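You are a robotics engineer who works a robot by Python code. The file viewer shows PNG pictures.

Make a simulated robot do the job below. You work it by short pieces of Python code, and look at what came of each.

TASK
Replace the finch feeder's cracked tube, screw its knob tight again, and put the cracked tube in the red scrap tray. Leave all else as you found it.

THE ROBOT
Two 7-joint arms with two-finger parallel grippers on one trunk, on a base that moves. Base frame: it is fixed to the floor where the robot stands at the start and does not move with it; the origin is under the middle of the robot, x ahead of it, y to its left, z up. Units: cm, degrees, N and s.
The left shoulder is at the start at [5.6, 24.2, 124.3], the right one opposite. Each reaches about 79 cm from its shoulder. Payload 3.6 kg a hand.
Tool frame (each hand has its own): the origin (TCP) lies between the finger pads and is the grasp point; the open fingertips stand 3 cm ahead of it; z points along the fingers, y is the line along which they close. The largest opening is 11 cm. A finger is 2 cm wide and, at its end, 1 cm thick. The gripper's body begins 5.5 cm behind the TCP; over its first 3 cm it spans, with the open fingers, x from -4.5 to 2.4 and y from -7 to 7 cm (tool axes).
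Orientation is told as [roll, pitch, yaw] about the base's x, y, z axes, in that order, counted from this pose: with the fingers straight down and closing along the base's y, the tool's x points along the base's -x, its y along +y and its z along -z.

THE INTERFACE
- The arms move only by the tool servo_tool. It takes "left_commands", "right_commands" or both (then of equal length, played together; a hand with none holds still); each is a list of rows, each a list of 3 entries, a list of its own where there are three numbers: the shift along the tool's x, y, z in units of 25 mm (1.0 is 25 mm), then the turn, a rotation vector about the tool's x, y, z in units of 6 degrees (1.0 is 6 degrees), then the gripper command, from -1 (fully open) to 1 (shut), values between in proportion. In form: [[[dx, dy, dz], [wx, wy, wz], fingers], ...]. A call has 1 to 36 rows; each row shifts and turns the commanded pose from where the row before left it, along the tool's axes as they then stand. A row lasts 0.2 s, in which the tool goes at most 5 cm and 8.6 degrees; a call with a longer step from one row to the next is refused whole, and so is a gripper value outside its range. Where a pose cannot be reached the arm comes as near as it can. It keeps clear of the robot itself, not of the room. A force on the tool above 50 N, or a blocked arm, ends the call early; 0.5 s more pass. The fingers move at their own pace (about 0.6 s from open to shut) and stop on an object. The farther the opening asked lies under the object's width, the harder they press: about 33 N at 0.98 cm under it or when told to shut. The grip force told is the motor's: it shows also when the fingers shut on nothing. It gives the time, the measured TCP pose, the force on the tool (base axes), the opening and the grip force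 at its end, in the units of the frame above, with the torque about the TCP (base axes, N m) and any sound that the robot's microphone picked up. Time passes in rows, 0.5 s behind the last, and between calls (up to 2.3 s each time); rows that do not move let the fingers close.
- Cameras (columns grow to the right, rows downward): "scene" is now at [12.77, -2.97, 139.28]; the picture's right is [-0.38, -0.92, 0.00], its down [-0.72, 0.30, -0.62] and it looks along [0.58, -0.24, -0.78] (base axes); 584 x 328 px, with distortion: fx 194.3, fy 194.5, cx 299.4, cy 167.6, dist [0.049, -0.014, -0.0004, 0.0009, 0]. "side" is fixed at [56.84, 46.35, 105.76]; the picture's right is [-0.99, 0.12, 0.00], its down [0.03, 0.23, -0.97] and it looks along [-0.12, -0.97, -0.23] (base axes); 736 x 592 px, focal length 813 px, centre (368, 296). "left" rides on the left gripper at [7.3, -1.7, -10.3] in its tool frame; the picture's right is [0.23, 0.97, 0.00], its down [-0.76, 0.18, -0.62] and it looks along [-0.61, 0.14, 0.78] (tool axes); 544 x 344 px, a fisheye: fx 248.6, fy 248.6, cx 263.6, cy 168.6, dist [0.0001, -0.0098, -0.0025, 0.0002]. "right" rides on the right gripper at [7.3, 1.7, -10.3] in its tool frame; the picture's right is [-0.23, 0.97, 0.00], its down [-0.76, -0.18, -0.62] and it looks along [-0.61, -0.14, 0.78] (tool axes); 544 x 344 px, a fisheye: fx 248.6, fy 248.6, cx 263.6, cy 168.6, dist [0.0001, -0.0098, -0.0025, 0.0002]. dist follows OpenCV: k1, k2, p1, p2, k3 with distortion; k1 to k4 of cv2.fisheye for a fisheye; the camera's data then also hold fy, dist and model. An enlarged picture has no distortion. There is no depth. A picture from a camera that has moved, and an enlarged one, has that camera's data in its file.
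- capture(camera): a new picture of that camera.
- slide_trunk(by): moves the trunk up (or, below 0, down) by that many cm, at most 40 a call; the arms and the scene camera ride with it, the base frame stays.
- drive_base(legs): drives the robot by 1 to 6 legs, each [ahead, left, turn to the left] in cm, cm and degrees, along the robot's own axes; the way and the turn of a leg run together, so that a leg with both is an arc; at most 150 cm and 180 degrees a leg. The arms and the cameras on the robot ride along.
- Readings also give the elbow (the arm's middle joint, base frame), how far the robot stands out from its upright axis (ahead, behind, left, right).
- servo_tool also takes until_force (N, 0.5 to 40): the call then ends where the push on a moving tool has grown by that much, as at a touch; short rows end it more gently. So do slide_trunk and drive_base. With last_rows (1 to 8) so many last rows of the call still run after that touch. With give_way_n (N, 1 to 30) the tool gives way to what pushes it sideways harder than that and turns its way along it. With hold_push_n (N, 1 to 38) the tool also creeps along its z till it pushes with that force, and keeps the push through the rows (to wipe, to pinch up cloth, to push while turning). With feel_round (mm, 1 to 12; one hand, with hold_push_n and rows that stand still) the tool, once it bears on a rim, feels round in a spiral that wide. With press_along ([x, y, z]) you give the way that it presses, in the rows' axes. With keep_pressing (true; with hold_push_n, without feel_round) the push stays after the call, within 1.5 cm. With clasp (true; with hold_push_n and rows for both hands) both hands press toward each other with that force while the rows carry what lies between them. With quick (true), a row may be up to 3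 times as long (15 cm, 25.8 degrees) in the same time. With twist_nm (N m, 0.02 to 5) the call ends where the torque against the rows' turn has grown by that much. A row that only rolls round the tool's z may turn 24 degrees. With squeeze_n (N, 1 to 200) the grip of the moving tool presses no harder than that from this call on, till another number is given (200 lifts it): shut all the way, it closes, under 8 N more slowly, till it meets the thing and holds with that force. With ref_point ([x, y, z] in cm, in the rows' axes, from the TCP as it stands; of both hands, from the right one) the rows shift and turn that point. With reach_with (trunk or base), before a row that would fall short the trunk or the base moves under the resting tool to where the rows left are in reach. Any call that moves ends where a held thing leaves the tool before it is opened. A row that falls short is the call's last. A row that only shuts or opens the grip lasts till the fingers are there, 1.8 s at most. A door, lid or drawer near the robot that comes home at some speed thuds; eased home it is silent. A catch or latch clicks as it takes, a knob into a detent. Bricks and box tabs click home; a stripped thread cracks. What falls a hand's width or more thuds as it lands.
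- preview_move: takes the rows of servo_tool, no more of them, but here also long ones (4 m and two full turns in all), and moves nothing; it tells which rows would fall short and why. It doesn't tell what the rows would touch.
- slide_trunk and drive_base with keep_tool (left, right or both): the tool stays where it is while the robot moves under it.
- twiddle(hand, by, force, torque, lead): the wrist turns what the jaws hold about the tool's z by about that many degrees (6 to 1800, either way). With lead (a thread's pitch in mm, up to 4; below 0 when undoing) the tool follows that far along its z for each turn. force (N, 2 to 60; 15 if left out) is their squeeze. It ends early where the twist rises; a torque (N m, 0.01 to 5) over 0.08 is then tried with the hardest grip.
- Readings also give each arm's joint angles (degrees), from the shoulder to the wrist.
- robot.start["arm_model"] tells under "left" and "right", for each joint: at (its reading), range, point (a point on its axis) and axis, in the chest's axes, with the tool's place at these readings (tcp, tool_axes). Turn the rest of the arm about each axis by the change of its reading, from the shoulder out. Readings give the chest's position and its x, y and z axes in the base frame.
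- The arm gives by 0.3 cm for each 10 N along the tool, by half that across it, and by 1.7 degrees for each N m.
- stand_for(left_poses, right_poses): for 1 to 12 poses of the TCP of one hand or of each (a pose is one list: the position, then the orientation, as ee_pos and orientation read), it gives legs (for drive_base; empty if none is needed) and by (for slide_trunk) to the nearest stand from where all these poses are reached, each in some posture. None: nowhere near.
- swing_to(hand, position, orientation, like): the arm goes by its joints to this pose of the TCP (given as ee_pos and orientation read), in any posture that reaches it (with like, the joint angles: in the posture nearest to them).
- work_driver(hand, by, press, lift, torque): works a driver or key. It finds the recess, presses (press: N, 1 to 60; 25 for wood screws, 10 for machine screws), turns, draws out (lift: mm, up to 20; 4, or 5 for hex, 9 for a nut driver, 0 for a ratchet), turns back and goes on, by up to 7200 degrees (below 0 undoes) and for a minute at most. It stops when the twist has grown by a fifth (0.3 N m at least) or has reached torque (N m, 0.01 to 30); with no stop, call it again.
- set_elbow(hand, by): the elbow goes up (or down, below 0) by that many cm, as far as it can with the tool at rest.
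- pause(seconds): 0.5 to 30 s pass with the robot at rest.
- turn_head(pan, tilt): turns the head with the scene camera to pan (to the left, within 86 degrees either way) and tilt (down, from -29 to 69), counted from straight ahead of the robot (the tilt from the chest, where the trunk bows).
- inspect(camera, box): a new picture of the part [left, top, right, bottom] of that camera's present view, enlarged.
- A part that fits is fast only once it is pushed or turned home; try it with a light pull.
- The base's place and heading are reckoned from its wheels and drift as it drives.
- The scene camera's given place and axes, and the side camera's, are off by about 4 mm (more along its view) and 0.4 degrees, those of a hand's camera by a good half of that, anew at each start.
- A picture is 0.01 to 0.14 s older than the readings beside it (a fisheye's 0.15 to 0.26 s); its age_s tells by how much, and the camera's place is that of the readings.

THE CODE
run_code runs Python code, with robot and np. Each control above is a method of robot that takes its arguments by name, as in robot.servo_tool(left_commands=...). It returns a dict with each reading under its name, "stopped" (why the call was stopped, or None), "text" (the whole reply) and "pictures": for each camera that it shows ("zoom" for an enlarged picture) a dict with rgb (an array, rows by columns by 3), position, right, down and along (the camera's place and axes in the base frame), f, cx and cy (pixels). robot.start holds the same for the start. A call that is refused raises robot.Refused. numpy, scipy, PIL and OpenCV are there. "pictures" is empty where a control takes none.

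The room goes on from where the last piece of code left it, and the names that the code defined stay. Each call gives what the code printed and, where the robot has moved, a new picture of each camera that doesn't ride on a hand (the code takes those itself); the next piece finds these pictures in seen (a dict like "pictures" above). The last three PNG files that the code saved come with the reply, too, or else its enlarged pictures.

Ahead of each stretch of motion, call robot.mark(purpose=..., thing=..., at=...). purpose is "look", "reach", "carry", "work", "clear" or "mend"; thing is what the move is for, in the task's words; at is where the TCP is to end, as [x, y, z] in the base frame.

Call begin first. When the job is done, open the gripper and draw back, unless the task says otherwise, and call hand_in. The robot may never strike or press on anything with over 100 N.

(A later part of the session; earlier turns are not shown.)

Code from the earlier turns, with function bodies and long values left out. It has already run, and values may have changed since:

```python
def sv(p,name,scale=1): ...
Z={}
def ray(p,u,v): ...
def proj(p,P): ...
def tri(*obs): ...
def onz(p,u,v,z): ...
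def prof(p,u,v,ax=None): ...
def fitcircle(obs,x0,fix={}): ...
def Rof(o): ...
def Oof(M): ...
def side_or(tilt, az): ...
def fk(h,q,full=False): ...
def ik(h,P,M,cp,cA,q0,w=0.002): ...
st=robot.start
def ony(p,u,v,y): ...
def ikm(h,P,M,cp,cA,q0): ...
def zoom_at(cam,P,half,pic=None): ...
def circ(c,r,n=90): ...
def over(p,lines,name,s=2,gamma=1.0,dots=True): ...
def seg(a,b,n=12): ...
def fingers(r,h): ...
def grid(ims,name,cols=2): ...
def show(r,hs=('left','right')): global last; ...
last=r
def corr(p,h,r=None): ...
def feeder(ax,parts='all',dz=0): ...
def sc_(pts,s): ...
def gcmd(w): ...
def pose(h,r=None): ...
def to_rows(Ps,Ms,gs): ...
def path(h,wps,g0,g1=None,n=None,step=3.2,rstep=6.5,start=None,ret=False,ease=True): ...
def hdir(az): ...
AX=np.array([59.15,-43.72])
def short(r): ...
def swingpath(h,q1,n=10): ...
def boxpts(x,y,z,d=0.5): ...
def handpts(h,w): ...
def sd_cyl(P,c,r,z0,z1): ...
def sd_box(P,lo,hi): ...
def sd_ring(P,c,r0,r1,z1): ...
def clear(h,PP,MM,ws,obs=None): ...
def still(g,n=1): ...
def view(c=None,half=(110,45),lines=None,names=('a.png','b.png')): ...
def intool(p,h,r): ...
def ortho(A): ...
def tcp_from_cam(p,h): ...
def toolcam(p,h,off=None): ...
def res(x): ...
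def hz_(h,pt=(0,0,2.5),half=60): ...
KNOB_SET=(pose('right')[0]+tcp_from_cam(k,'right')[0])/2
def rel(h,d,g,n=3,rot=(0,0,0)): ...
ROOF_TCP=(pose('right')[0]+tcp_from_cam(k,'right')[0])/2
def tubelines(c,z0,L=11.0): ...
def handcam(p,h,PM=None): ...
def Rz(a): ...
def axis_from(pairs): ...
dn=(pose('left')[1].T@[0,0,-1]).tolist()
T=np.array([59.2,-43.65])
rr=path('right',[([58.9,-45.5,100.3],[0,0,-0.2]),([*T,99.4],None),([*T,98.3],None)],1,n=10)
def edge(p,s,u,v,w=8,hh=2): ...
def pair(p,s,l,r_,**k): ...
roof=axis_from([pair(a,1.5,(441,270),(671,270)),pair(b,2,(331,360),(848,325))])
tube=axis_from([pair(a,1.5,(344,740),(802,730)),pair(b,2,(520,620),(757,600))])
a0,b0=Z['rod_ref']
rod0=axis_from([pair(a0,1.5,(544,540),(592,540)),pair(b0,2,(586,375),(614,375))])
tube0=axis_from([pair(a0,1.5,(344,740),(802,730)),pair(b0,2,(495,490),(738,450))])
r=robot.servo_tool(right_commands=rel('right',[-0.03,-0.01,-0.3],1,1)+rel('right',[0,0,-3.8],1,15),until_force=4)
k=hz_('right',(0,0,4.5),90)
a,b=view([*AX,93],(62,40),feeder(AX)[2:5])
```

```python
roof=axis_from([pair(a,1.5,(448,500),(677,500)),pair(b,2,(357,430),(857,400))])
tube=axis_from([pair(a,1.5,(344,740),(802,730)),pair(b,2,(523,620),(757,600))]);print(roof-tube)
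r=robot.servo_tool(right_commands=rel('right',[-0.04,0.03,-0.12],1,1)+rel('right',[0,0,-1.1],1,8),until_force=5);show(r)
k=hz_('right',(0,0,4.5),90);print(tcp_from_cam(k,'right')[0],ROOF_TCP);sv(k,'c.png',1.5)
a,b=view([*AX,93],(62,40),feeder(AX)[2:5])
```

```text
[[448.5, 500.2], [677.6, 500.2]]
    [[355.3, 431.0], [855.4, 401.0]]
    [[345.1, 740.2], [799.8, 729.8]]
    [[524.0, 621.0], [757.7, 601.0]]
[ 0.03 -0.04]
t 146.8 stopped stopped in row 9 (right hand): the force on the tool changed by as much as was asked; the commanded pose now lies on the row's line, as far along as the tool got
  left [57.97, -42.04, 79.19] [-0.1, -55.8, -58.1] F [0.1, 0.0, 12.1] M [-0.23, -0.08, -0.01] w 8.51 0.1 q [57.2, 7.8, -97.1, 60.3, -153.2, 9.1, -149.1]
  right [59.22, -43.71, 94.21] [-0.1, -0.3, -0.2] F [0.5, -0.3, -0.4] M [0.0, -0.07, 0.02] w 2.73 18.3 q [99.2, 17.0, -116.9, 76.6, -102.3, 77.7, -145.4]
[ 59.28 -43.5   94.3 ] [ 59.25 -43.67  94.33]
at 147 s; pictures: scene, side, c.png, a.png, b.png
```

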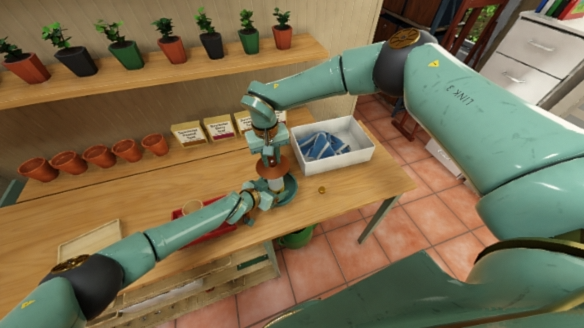

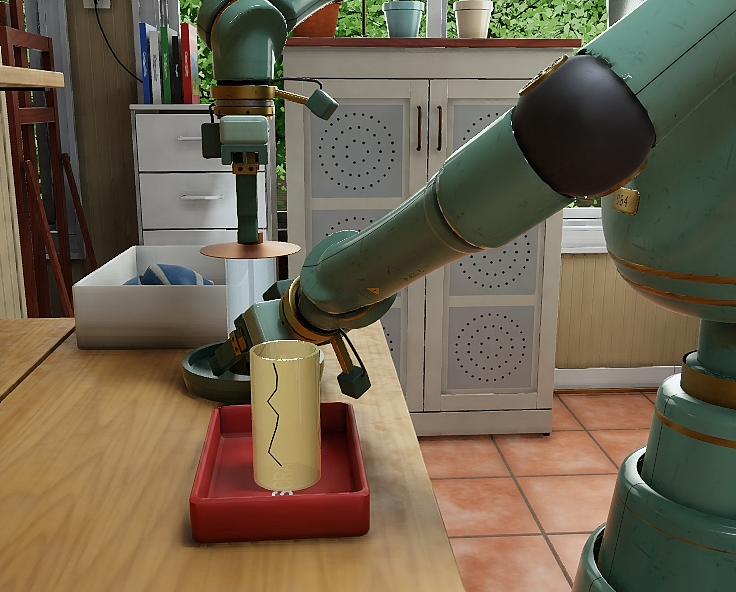

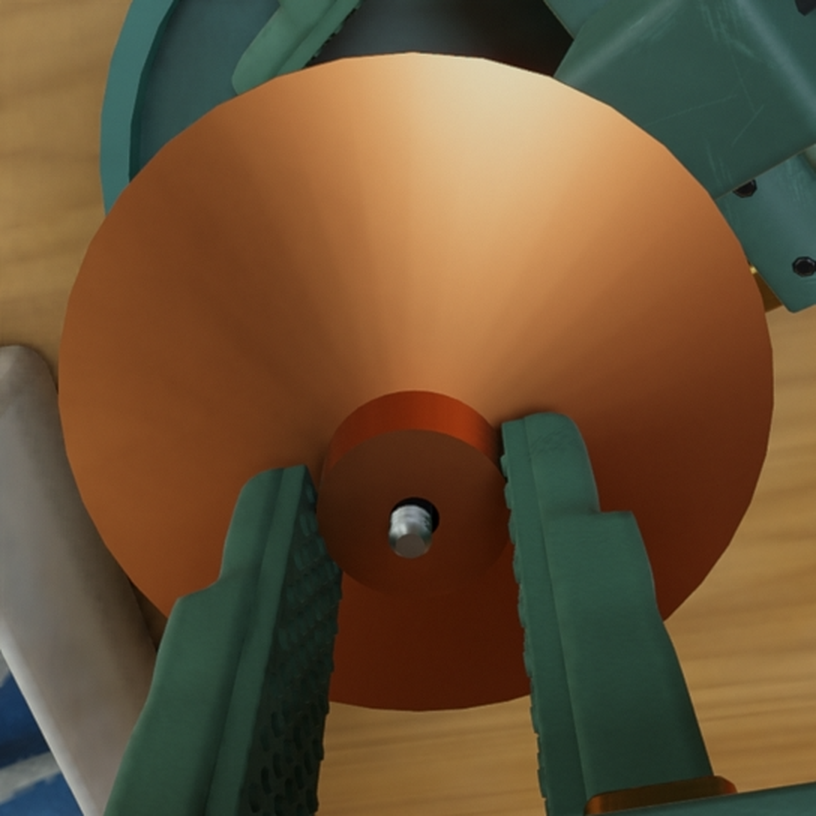

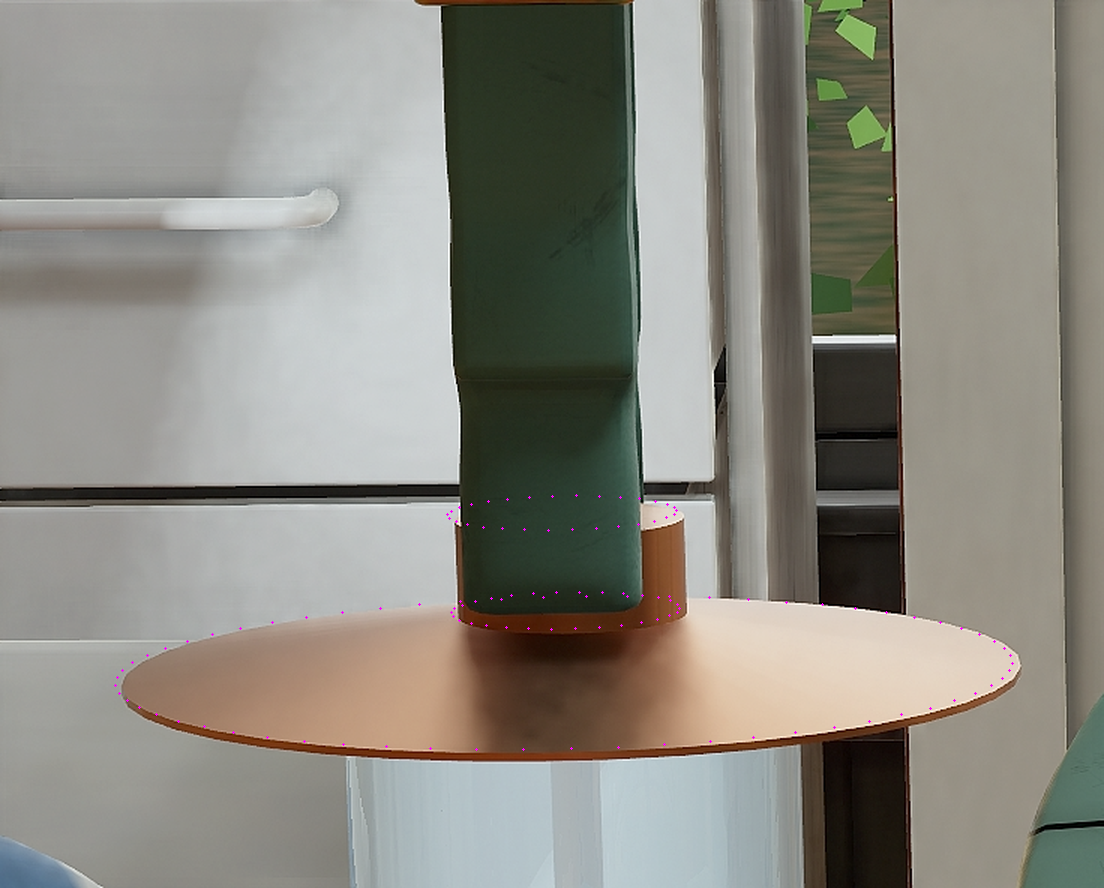

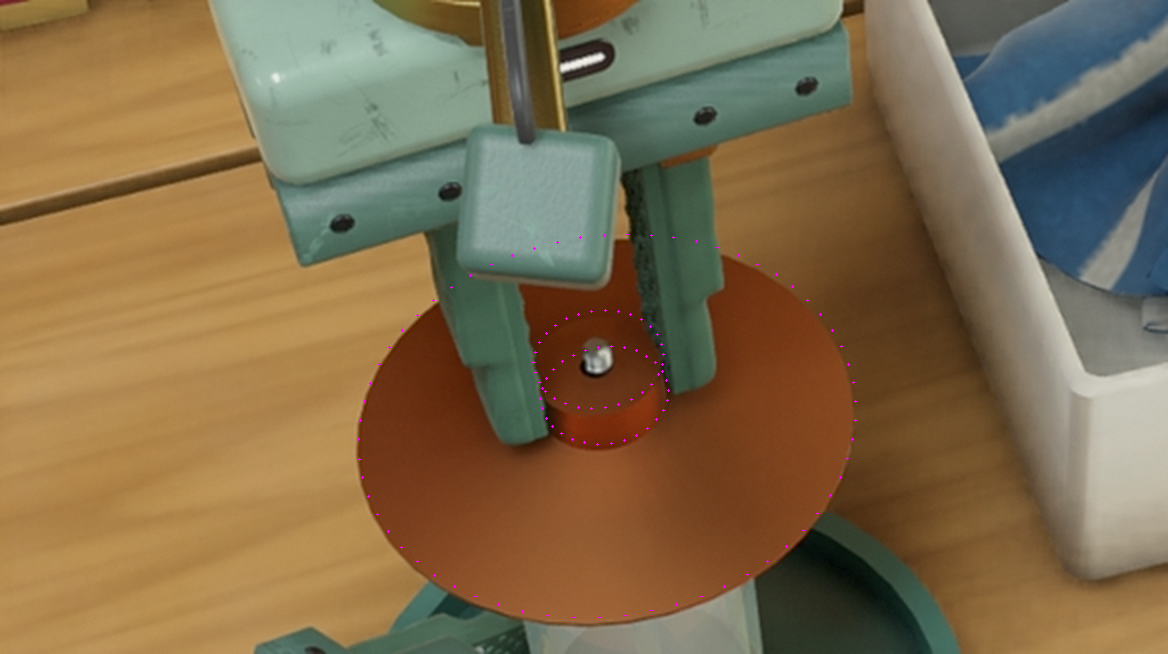

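```python
robot.mark(purpose='clear',thing="feeder's roof",at=[59.2,-43.7,97])
r=robot.servo_tool(right_commands=still(gcmd(4.6)));show(r,['right'])
robot.mark(purpose='reach',thing='knob',at=KNOB_SET.tolist())
P0=pose('right')[0];K=np.array([51.5,-59.02])
rr,PP,MM=path('right',[([*P0[:2],96.9],[0,0,0]),([58,-46.5,98],None),([53,-56,94],None),([*K,86],None),([*K,81.6],None)],gcmd(4.6),ret=True)
print(PP.round(1).tolist(),clear('right',PP,MM,4.6,['knob','roof','wbox','rim']));pv=robot.preview_move(right_commands=rr);assert 'every row' in pv['text']
r=robot.servo_tool(right_commands=rr+still(gcmd(4.6),3));show(r)
k=hz_('right',(0,0,4.5),60);print(tcp_from_cam(k,'right')[0])
dz=(r['right_ee_pos'][2]+tcp_from_cam(k,'right')[0][2])/2
over(toolcam(k,'right'),[circ([0,0,dz-77.3],1.35,36),circ([0,0,dz-74.9],0.8,24)],'c.png',2,0.8)
a,b=view([*K,78.5],(62,40),fingers(last,'right'))
Z['rod_ref2']=view([*AX,93],(62,40),[],names=('x.png','y.png'))
a,b=view([*K,78.5],(62,40),fingers(last,'right'));over(toolcam(k,'right'),[circ([0,0,dz-77.3],1.35,36),circ([0,0,dz-74.9],0.8,24)],'c.png',2,0.8)
```

```text
t 147.4 stopped None
  right [59.18, -43.75, 94.27] [-0.1, -0.3, -0.2] F [-0.6, -1.4, -0.5] M [-0.01, 0.0, -0.02] w 4.63 0.1 q [99.3, 17.2, -116.9, 76.9, -102.4, 77.6, -145.2]
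[[59.2, -43.8, 94.3], [59.2, -43.8, 95.9], [58.9, -44.4, 97.5], [57.5, -47.6, 97.9], [55.9, -50.6, 97.2], [54.3, -53.5, 95.9], [53.1, -55.8, 94.2], [52.3, -57.3, 92.0], [51.7, -58.6, 88.7], [51.5, -59.0, 85.5], [51.5, -59.0, 83.0], [51.5, -59.0, 81.6]] {('fing', 'knob'): (0.87, 0), ('fing', 'roof'): (0.56, 0)}
t 150.3 stopped None
  left [57.96, -42.04, 79.19] [-0.1, -55.8, -58.1] F [-0.7, 0.5, 12.5] M [-0.2, -0.11, 0.01] w 8.51 0.0 q [57.2, 7.8, -97.1, 60.3, -153.2, 9.1, -149.1]
  right [51.66, -58.78, 81.91] [0.1, 0.1, -0.1] F [0.0, -0.2, 0.4] M [-0.01, 0.01, 0.02] w 4.63 0.0 q [88.2, 39.4, -124.2, 89.9, -113.3, 60.0, -141.4]
[ 51.75 -58.64  81.78]
at 150 s; pictures: scene, side, a.png, b.png, c.png
```

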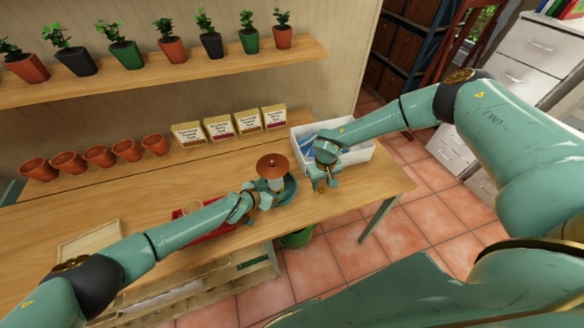

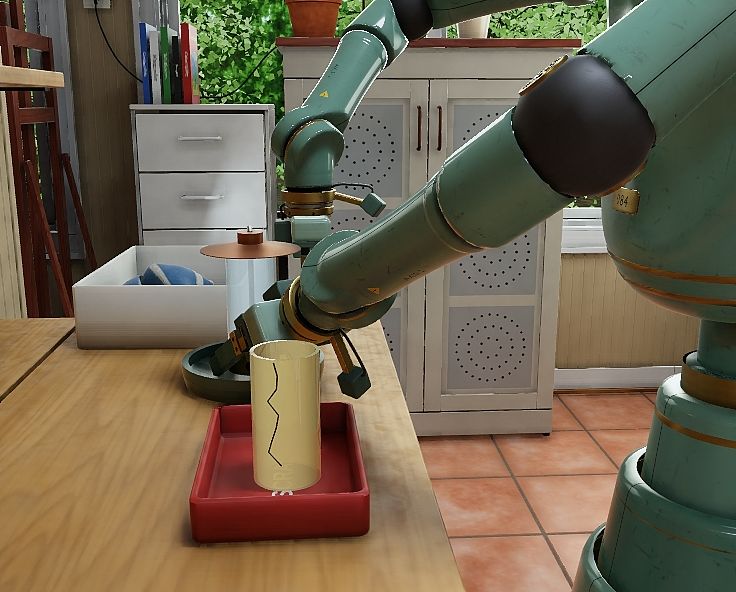

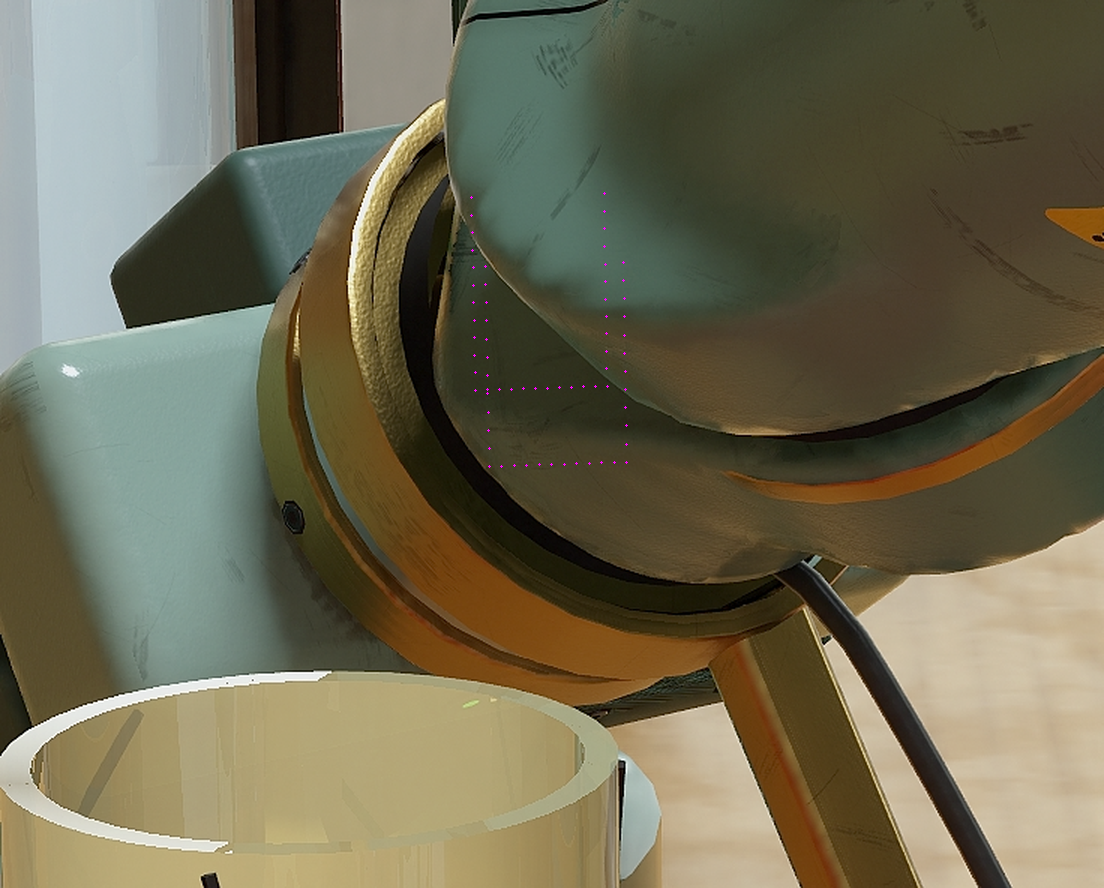

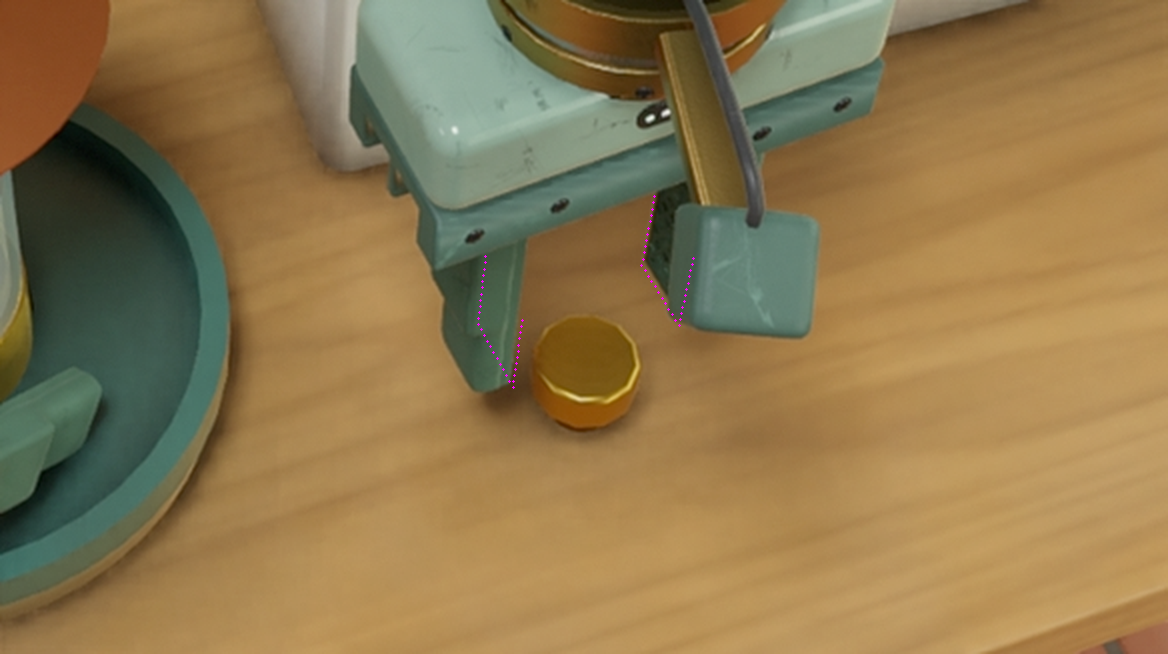

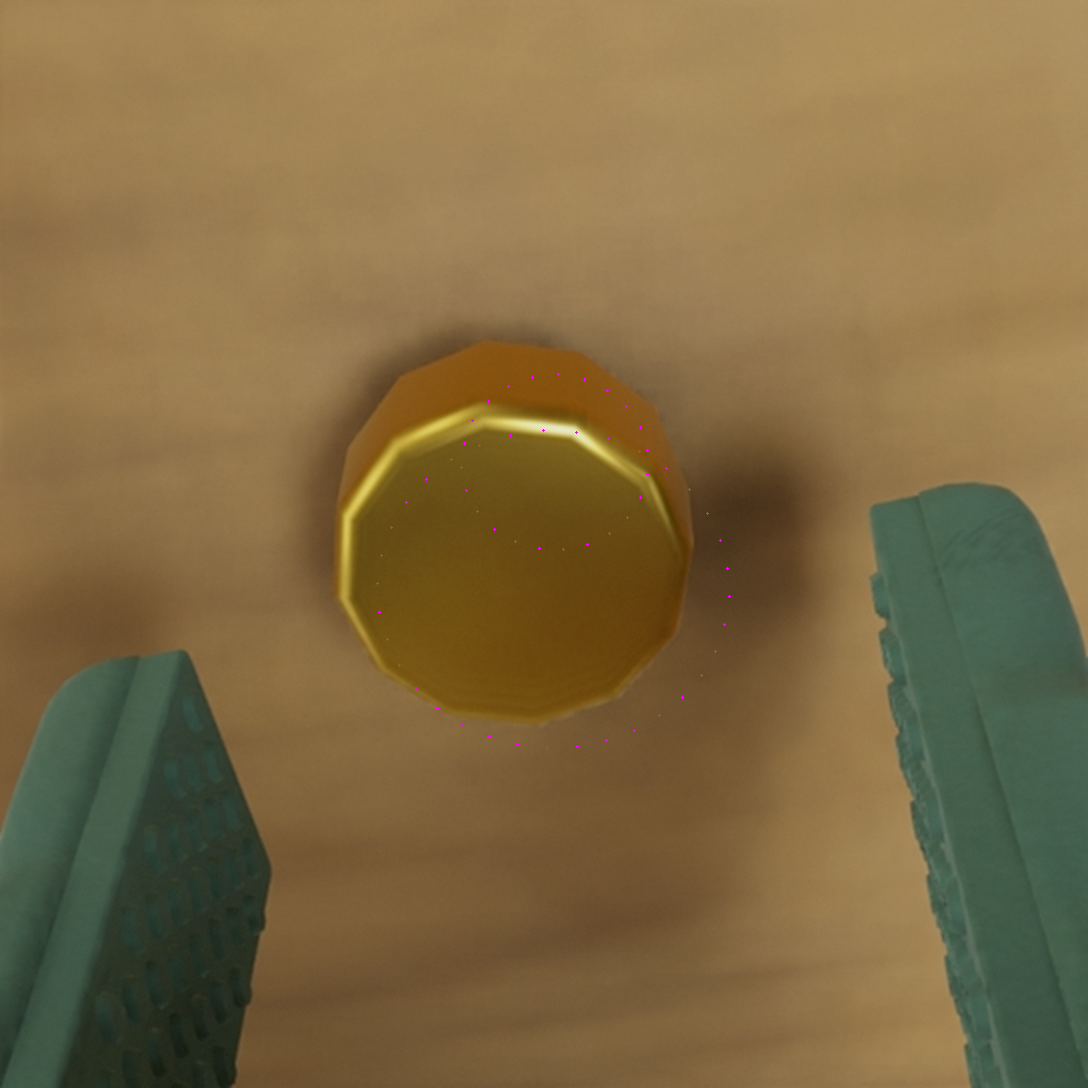

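```python
off=onz(toolcam(k,'right'),514/2,566/2,dz-77.3)-onz(toolcam(k,'right'),552/2,589/2,dz-77.3);print(off)
d=pose('right')[1]@off
r=robot.servo_tool(right_commands=rel('right',[d[0]*0.85,d[1]*0.9,-1.2],gcmd(4.2),2)+rel('right',[0,0,78.62-dz+1.2],gcmd(3.6),3)+still(gcmd(3.6))+still(1),squeeze_n=15);show(r,['right'])
k=hz_('right',(0,0,2.5),60);print(tcp_from_cam(k,'right')[0])
grid([over(toolcam(q,'right'),[circ([0,0,1.3],1.35,36)],None,1.5,0.8) for q in (Z['knob_off'][2],k)],'c.png')
```

```text
[ 0.25 -0.24 -0.  ]
t 152.5 stopped None
  right [51.31, -59.01, 78.67] [0.2, 0.1, 0.0] F [0.7, 0.6, 0.0] M [0.04, -0.02, -0.01] w 2.67 12.5 q [83.6, 37.8, -124.1, 85.7, -113.8, 56.5, -141.1]
[ 51.32 -59.06  78.62]
at 153 s; pictures: scene, side, c.png
```

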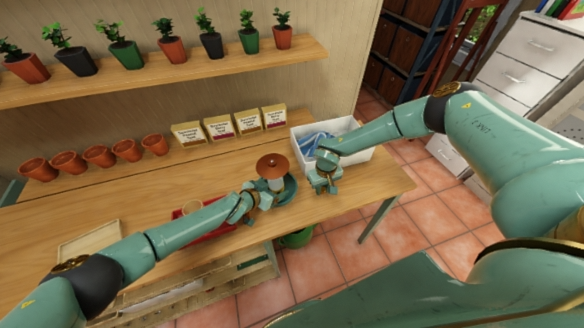

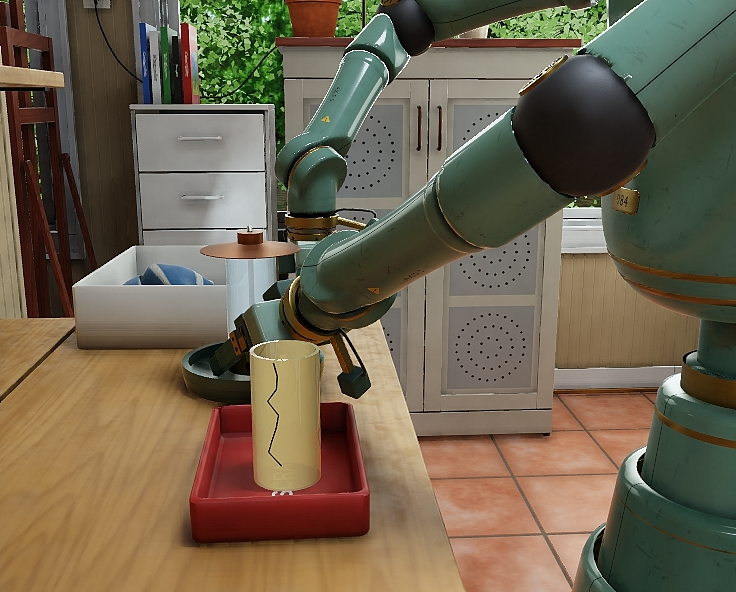

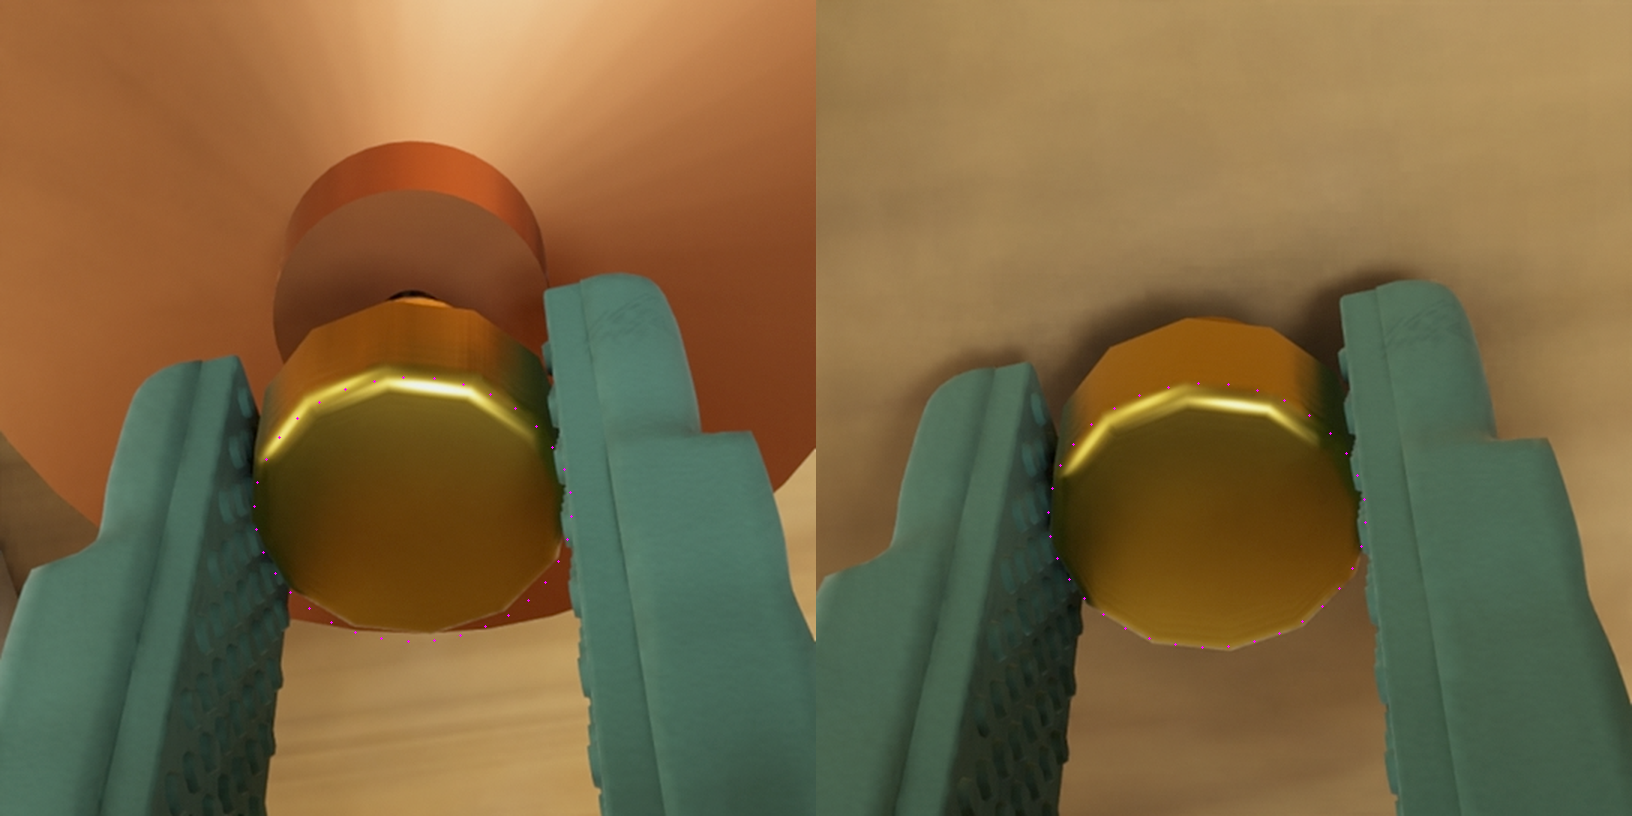

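```python
T=np.array([59.05,-43.68])
robot.mark(purpose='carry',thing='knob',at=[*T,96.3])
P0=pose('right')[0]
rr,PP,MM=path('right',[([*P0[:2],85],[0.1,0.1,0]),([52.5,-56.5,95],None),([58,-46,98.7],None),([*T,97.9],None),([*T,97.1],None)],1,ret=True)
print(PP.round(1).tolist());pv=robot.preview_move(right_commands=rr);assert 'every row' in pv['text']
r=robot.servo_tool(right_commands=rr+rel('right',[0,0,-0.2],1,1)+still(1,3));show(r)
k=hz_('right',(0,0,3.5),60);print(tcp_from_cam(k,'right')[0]);sv(k,'c.png',2)
a,b=view([*AX,93],(62,25),[])
```

```text
[[51.3, -59.0, 78.7], [51.3, -59.0, 80.0], [51.3, -59.0, 82.3], [51.3, -59.0, 85.4], [51.5, -58.6, 88.9], [51.9, -57.8, 92.3], [52.4, -56.7, 94.8], [53.3, -54.9, 96.2], [54.8, -52.2, 97.5], [56.5, -49.1, 98.4], [57.9, -46.1, 98.7], [59.0, -43.8, 98.1], [59.0, -43.7, 97.1]]
t 155.8 stopped None
  left [57.97, -42.04, 79.19] [-0.1, -55.8, -58.1] F [0.4, 0.4, 11.7] M [-0.25, -0.1, 0.0] w 8.51 0.1 q [57.2, 7.8, -97.1, 60.3, -153.2, 9.1, -149.1]
  right [59.06, -43.7, 96.58] [0.2, 0.1, 0.0] F [-0.4, 0.5, -0.3] M [0.01, 0.01, -0.01] w 2.66 12.1 q [101.5, 18.2, -115.5, 78.5, -102.0, 80.6, -146.4]
[ 59.07 -43.67  96.74]
at 156 s; pictures: scene, side, c.png, a.png, b.png
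```

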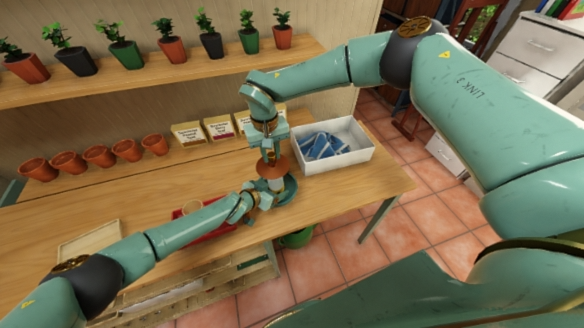

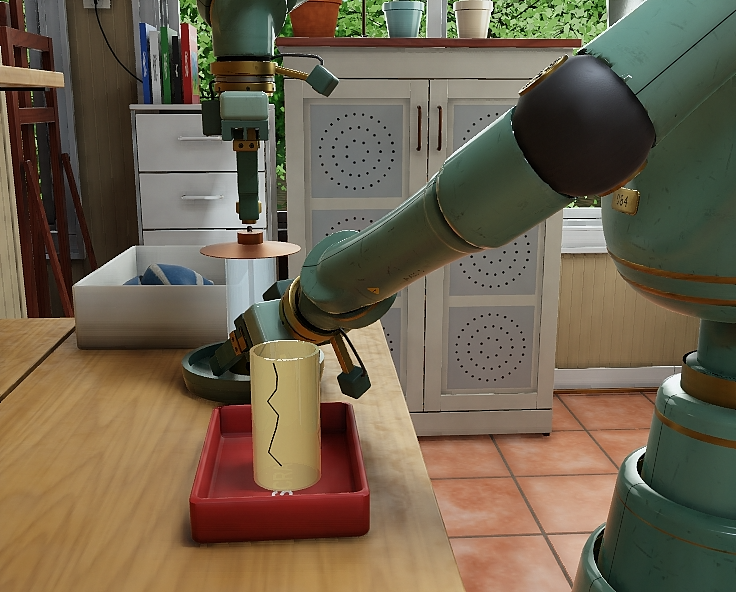

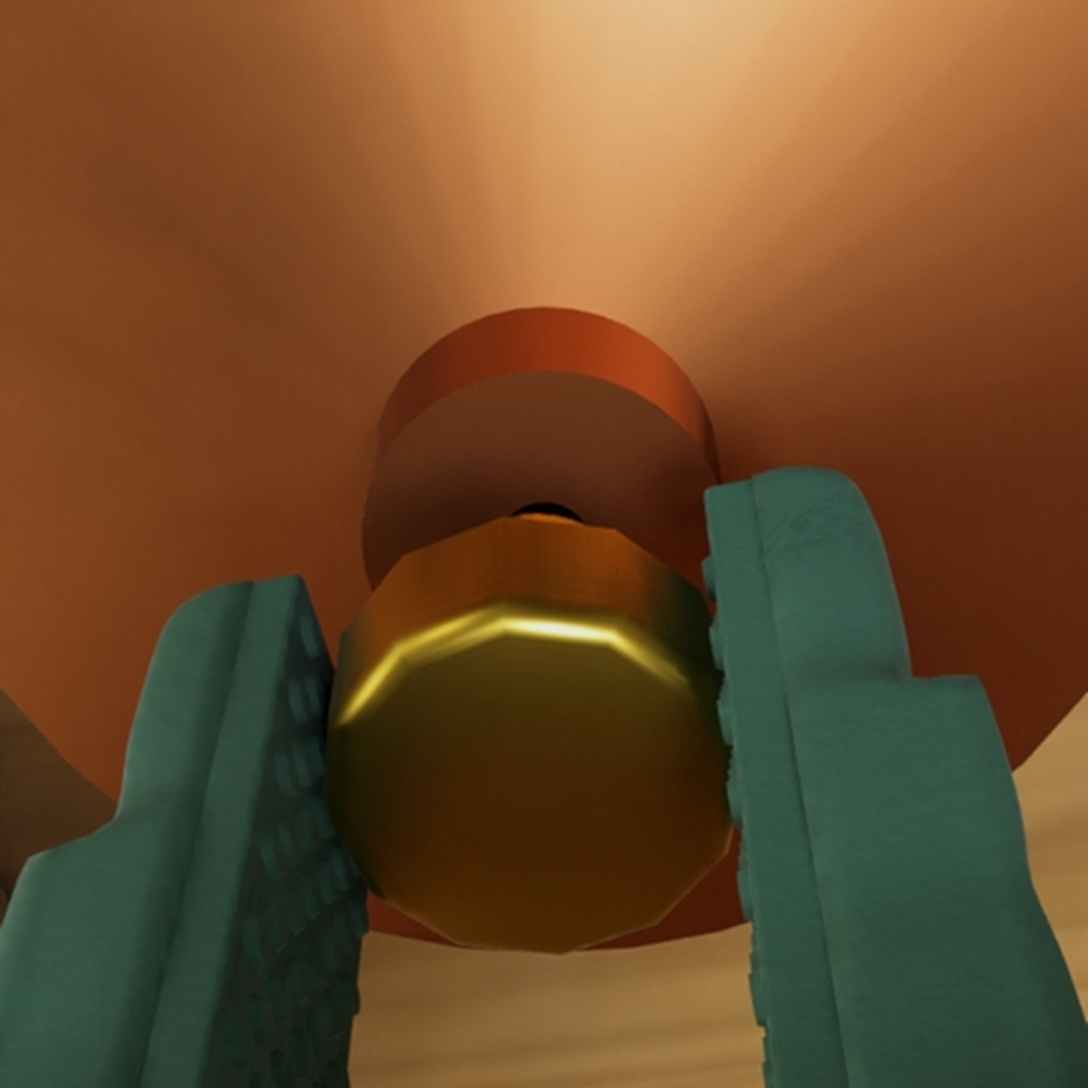

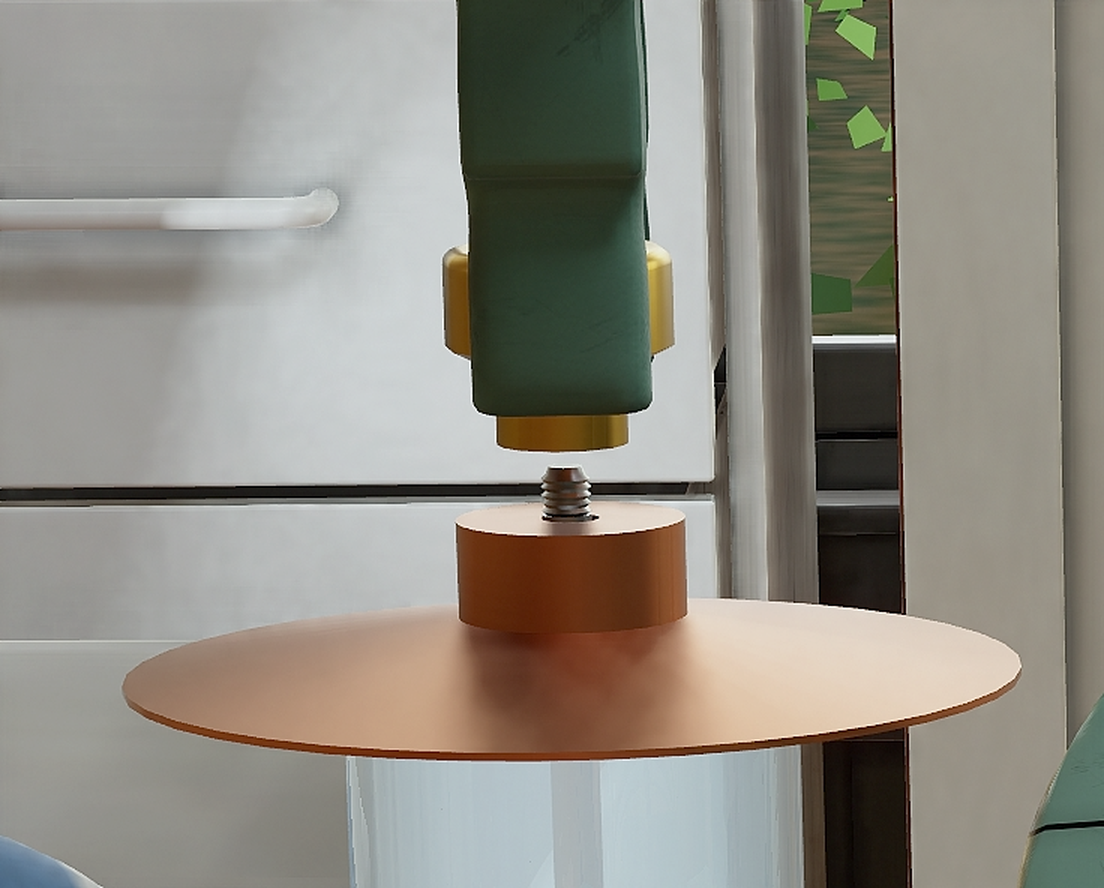

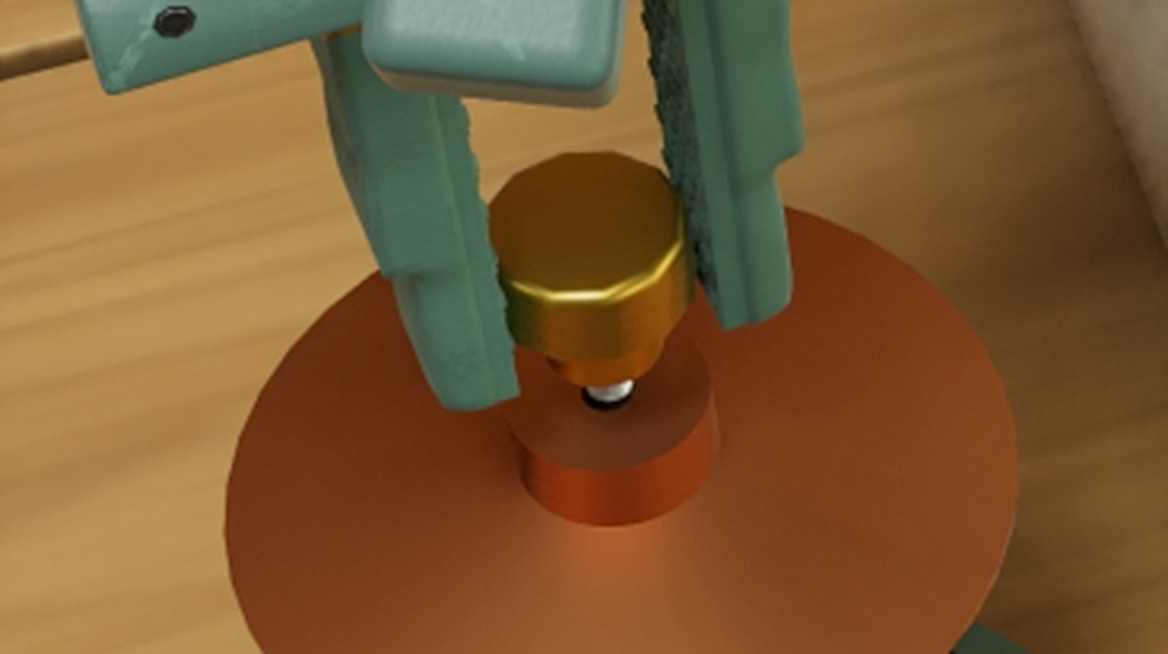

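```python
r=robot.servo_tool(right_commands=rel('right',[-0.03,0,-0.2],1,2)+rel('right',[0,0,-0.6],1,6),until_force=3);show(r)
a1=view([*AX,93],(30,25),[])[0]
turn=[[[0,0,0],[0,0,w],1] for w in [1,2]+[2.5]*14+[2]]
print(robot.preview_move(right_commands=turn)['text'])
```

```text
t 157.6 stopped stopped in row 7 (right hand): the force on the tool changed by as much as was asked; the commanded pose now lies on the row's line, as far along as the tool got
  left [57.98, -42.03, 79.19] [-0.1, -55.8, -58.1] F [-0.2, -0.1, 13.3] M [-0.2, -0.1, -0.02] w 8.51 0.2 q [57.2, 7.8, -97.1, 60.4, -153.2, 9.1, -149.1]
  right [59.0, -43.64, 96.2] [0.1, 0.1, 0.0] F [0.8, -0.1, 1.1] M [-0.02, -0.02, -0.01] w 2.67 12.7 q [101.0, 18.1, -115.7, 78.3, -102.3, 80.1, -146.1]
every row is in reach
at 158 s; pictures: scene, side, a.png, b.png
```

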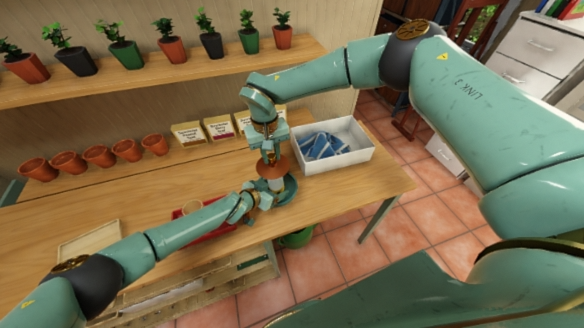

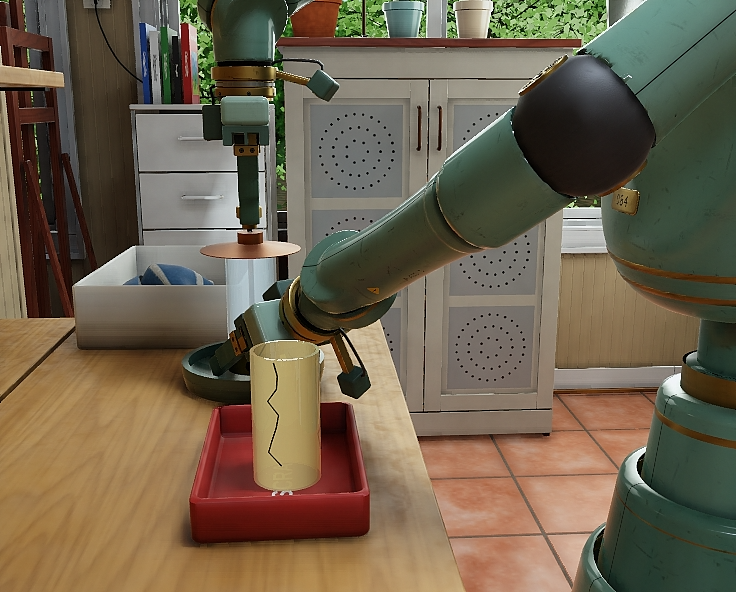

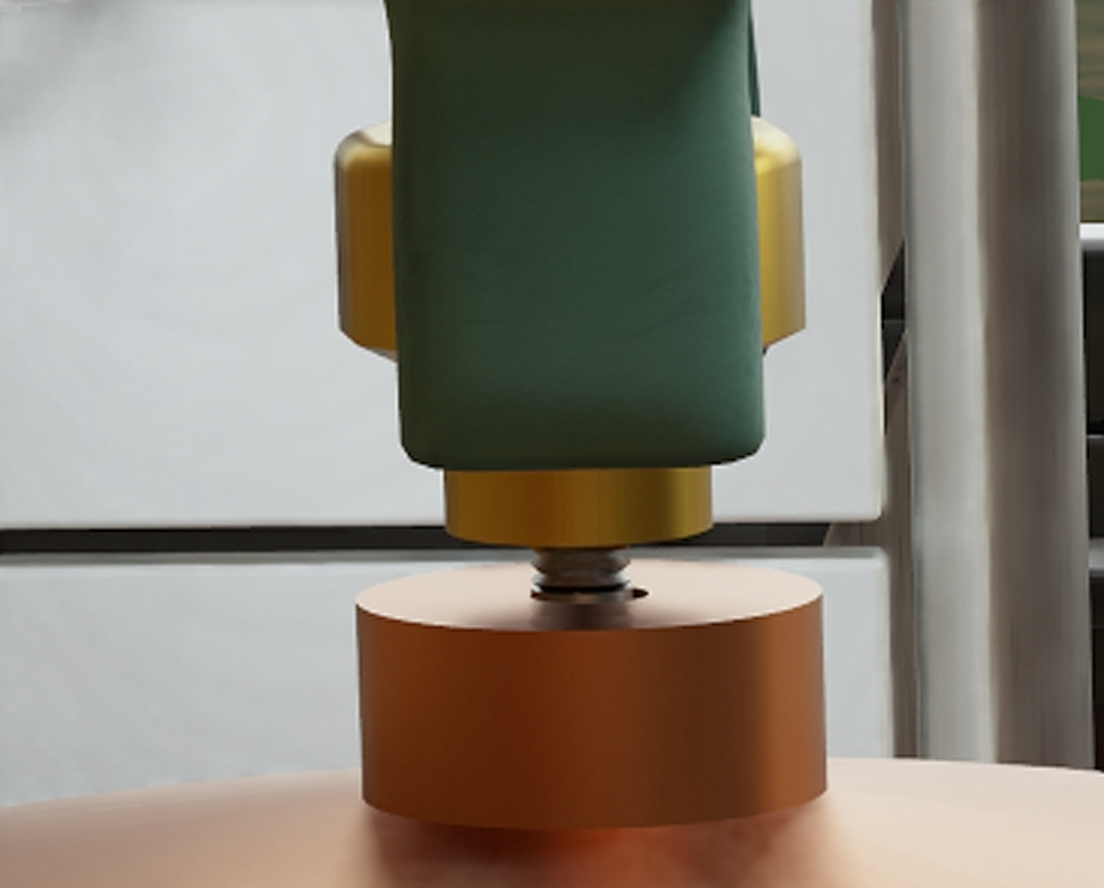

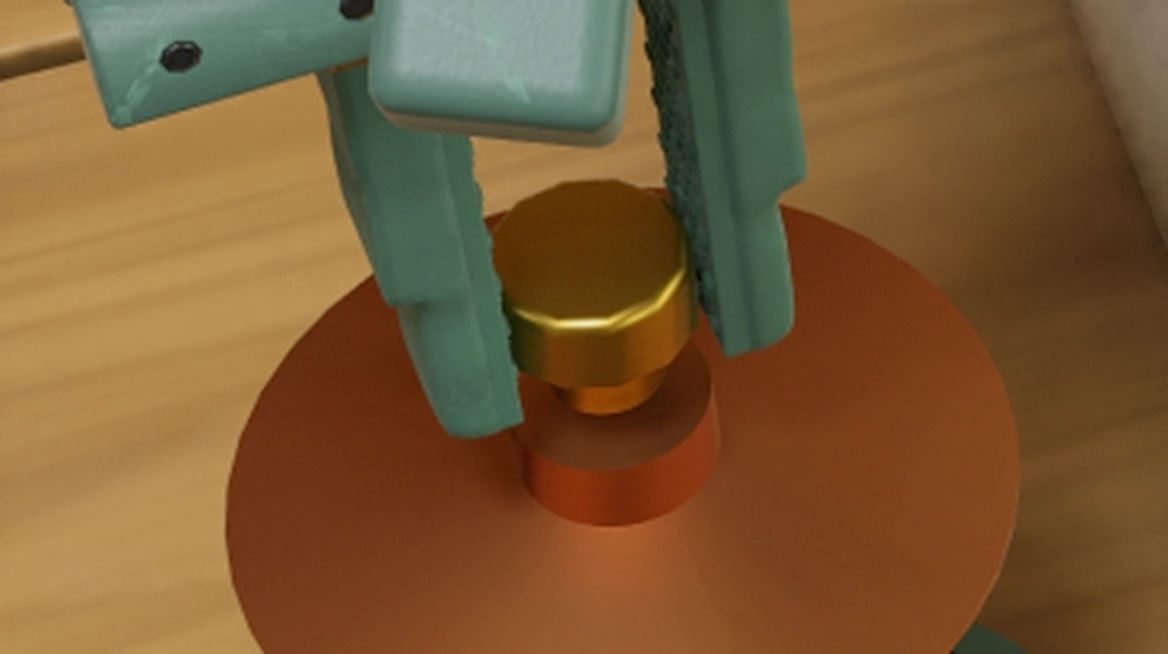

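```python
robot.mark(purpose='work',thing='knob',at=[59.05,-43.66,95.8])
r=robot.servo_tool(right_commands=turn,hold_push_n=3,twist_nm=0.15);show(r);print({k:v for k,v in r.items() if k not in st})
a2=view([*AX,93],(30,25),[])[0]
k=hz_('right',(0,0,3),60);sv(k,'c.png',1.5)
```

```text
t 161.5 stopped None
  left [57.99, -42.03, 79.19] [-0.1, -55.8, -58.1] F [-1.1, -0.1, 13.1] M [-0.2, -0.15, 0.03] w 8.51 0.0 q [57.2, 7.8, -97.0, 60.4, -153.2, 9.1, -149.2]
  right [59.05, -43.77, 96.27] [0.0, 0.2, 119.8] F [3.9, 0.9, 1.3] M [0.08, -0.1, 0.03] w 2.67 12.3 q [89.6, 21.3, -97.3, 78.4, -122.7, 95.3, 88.9]
{'left_still pressing with': 12, "right joints allow a turn about the tool's z of": [100.0, -260.0]}
at 161 s; pictures: scene, side, a.png, b.png, c.png
```

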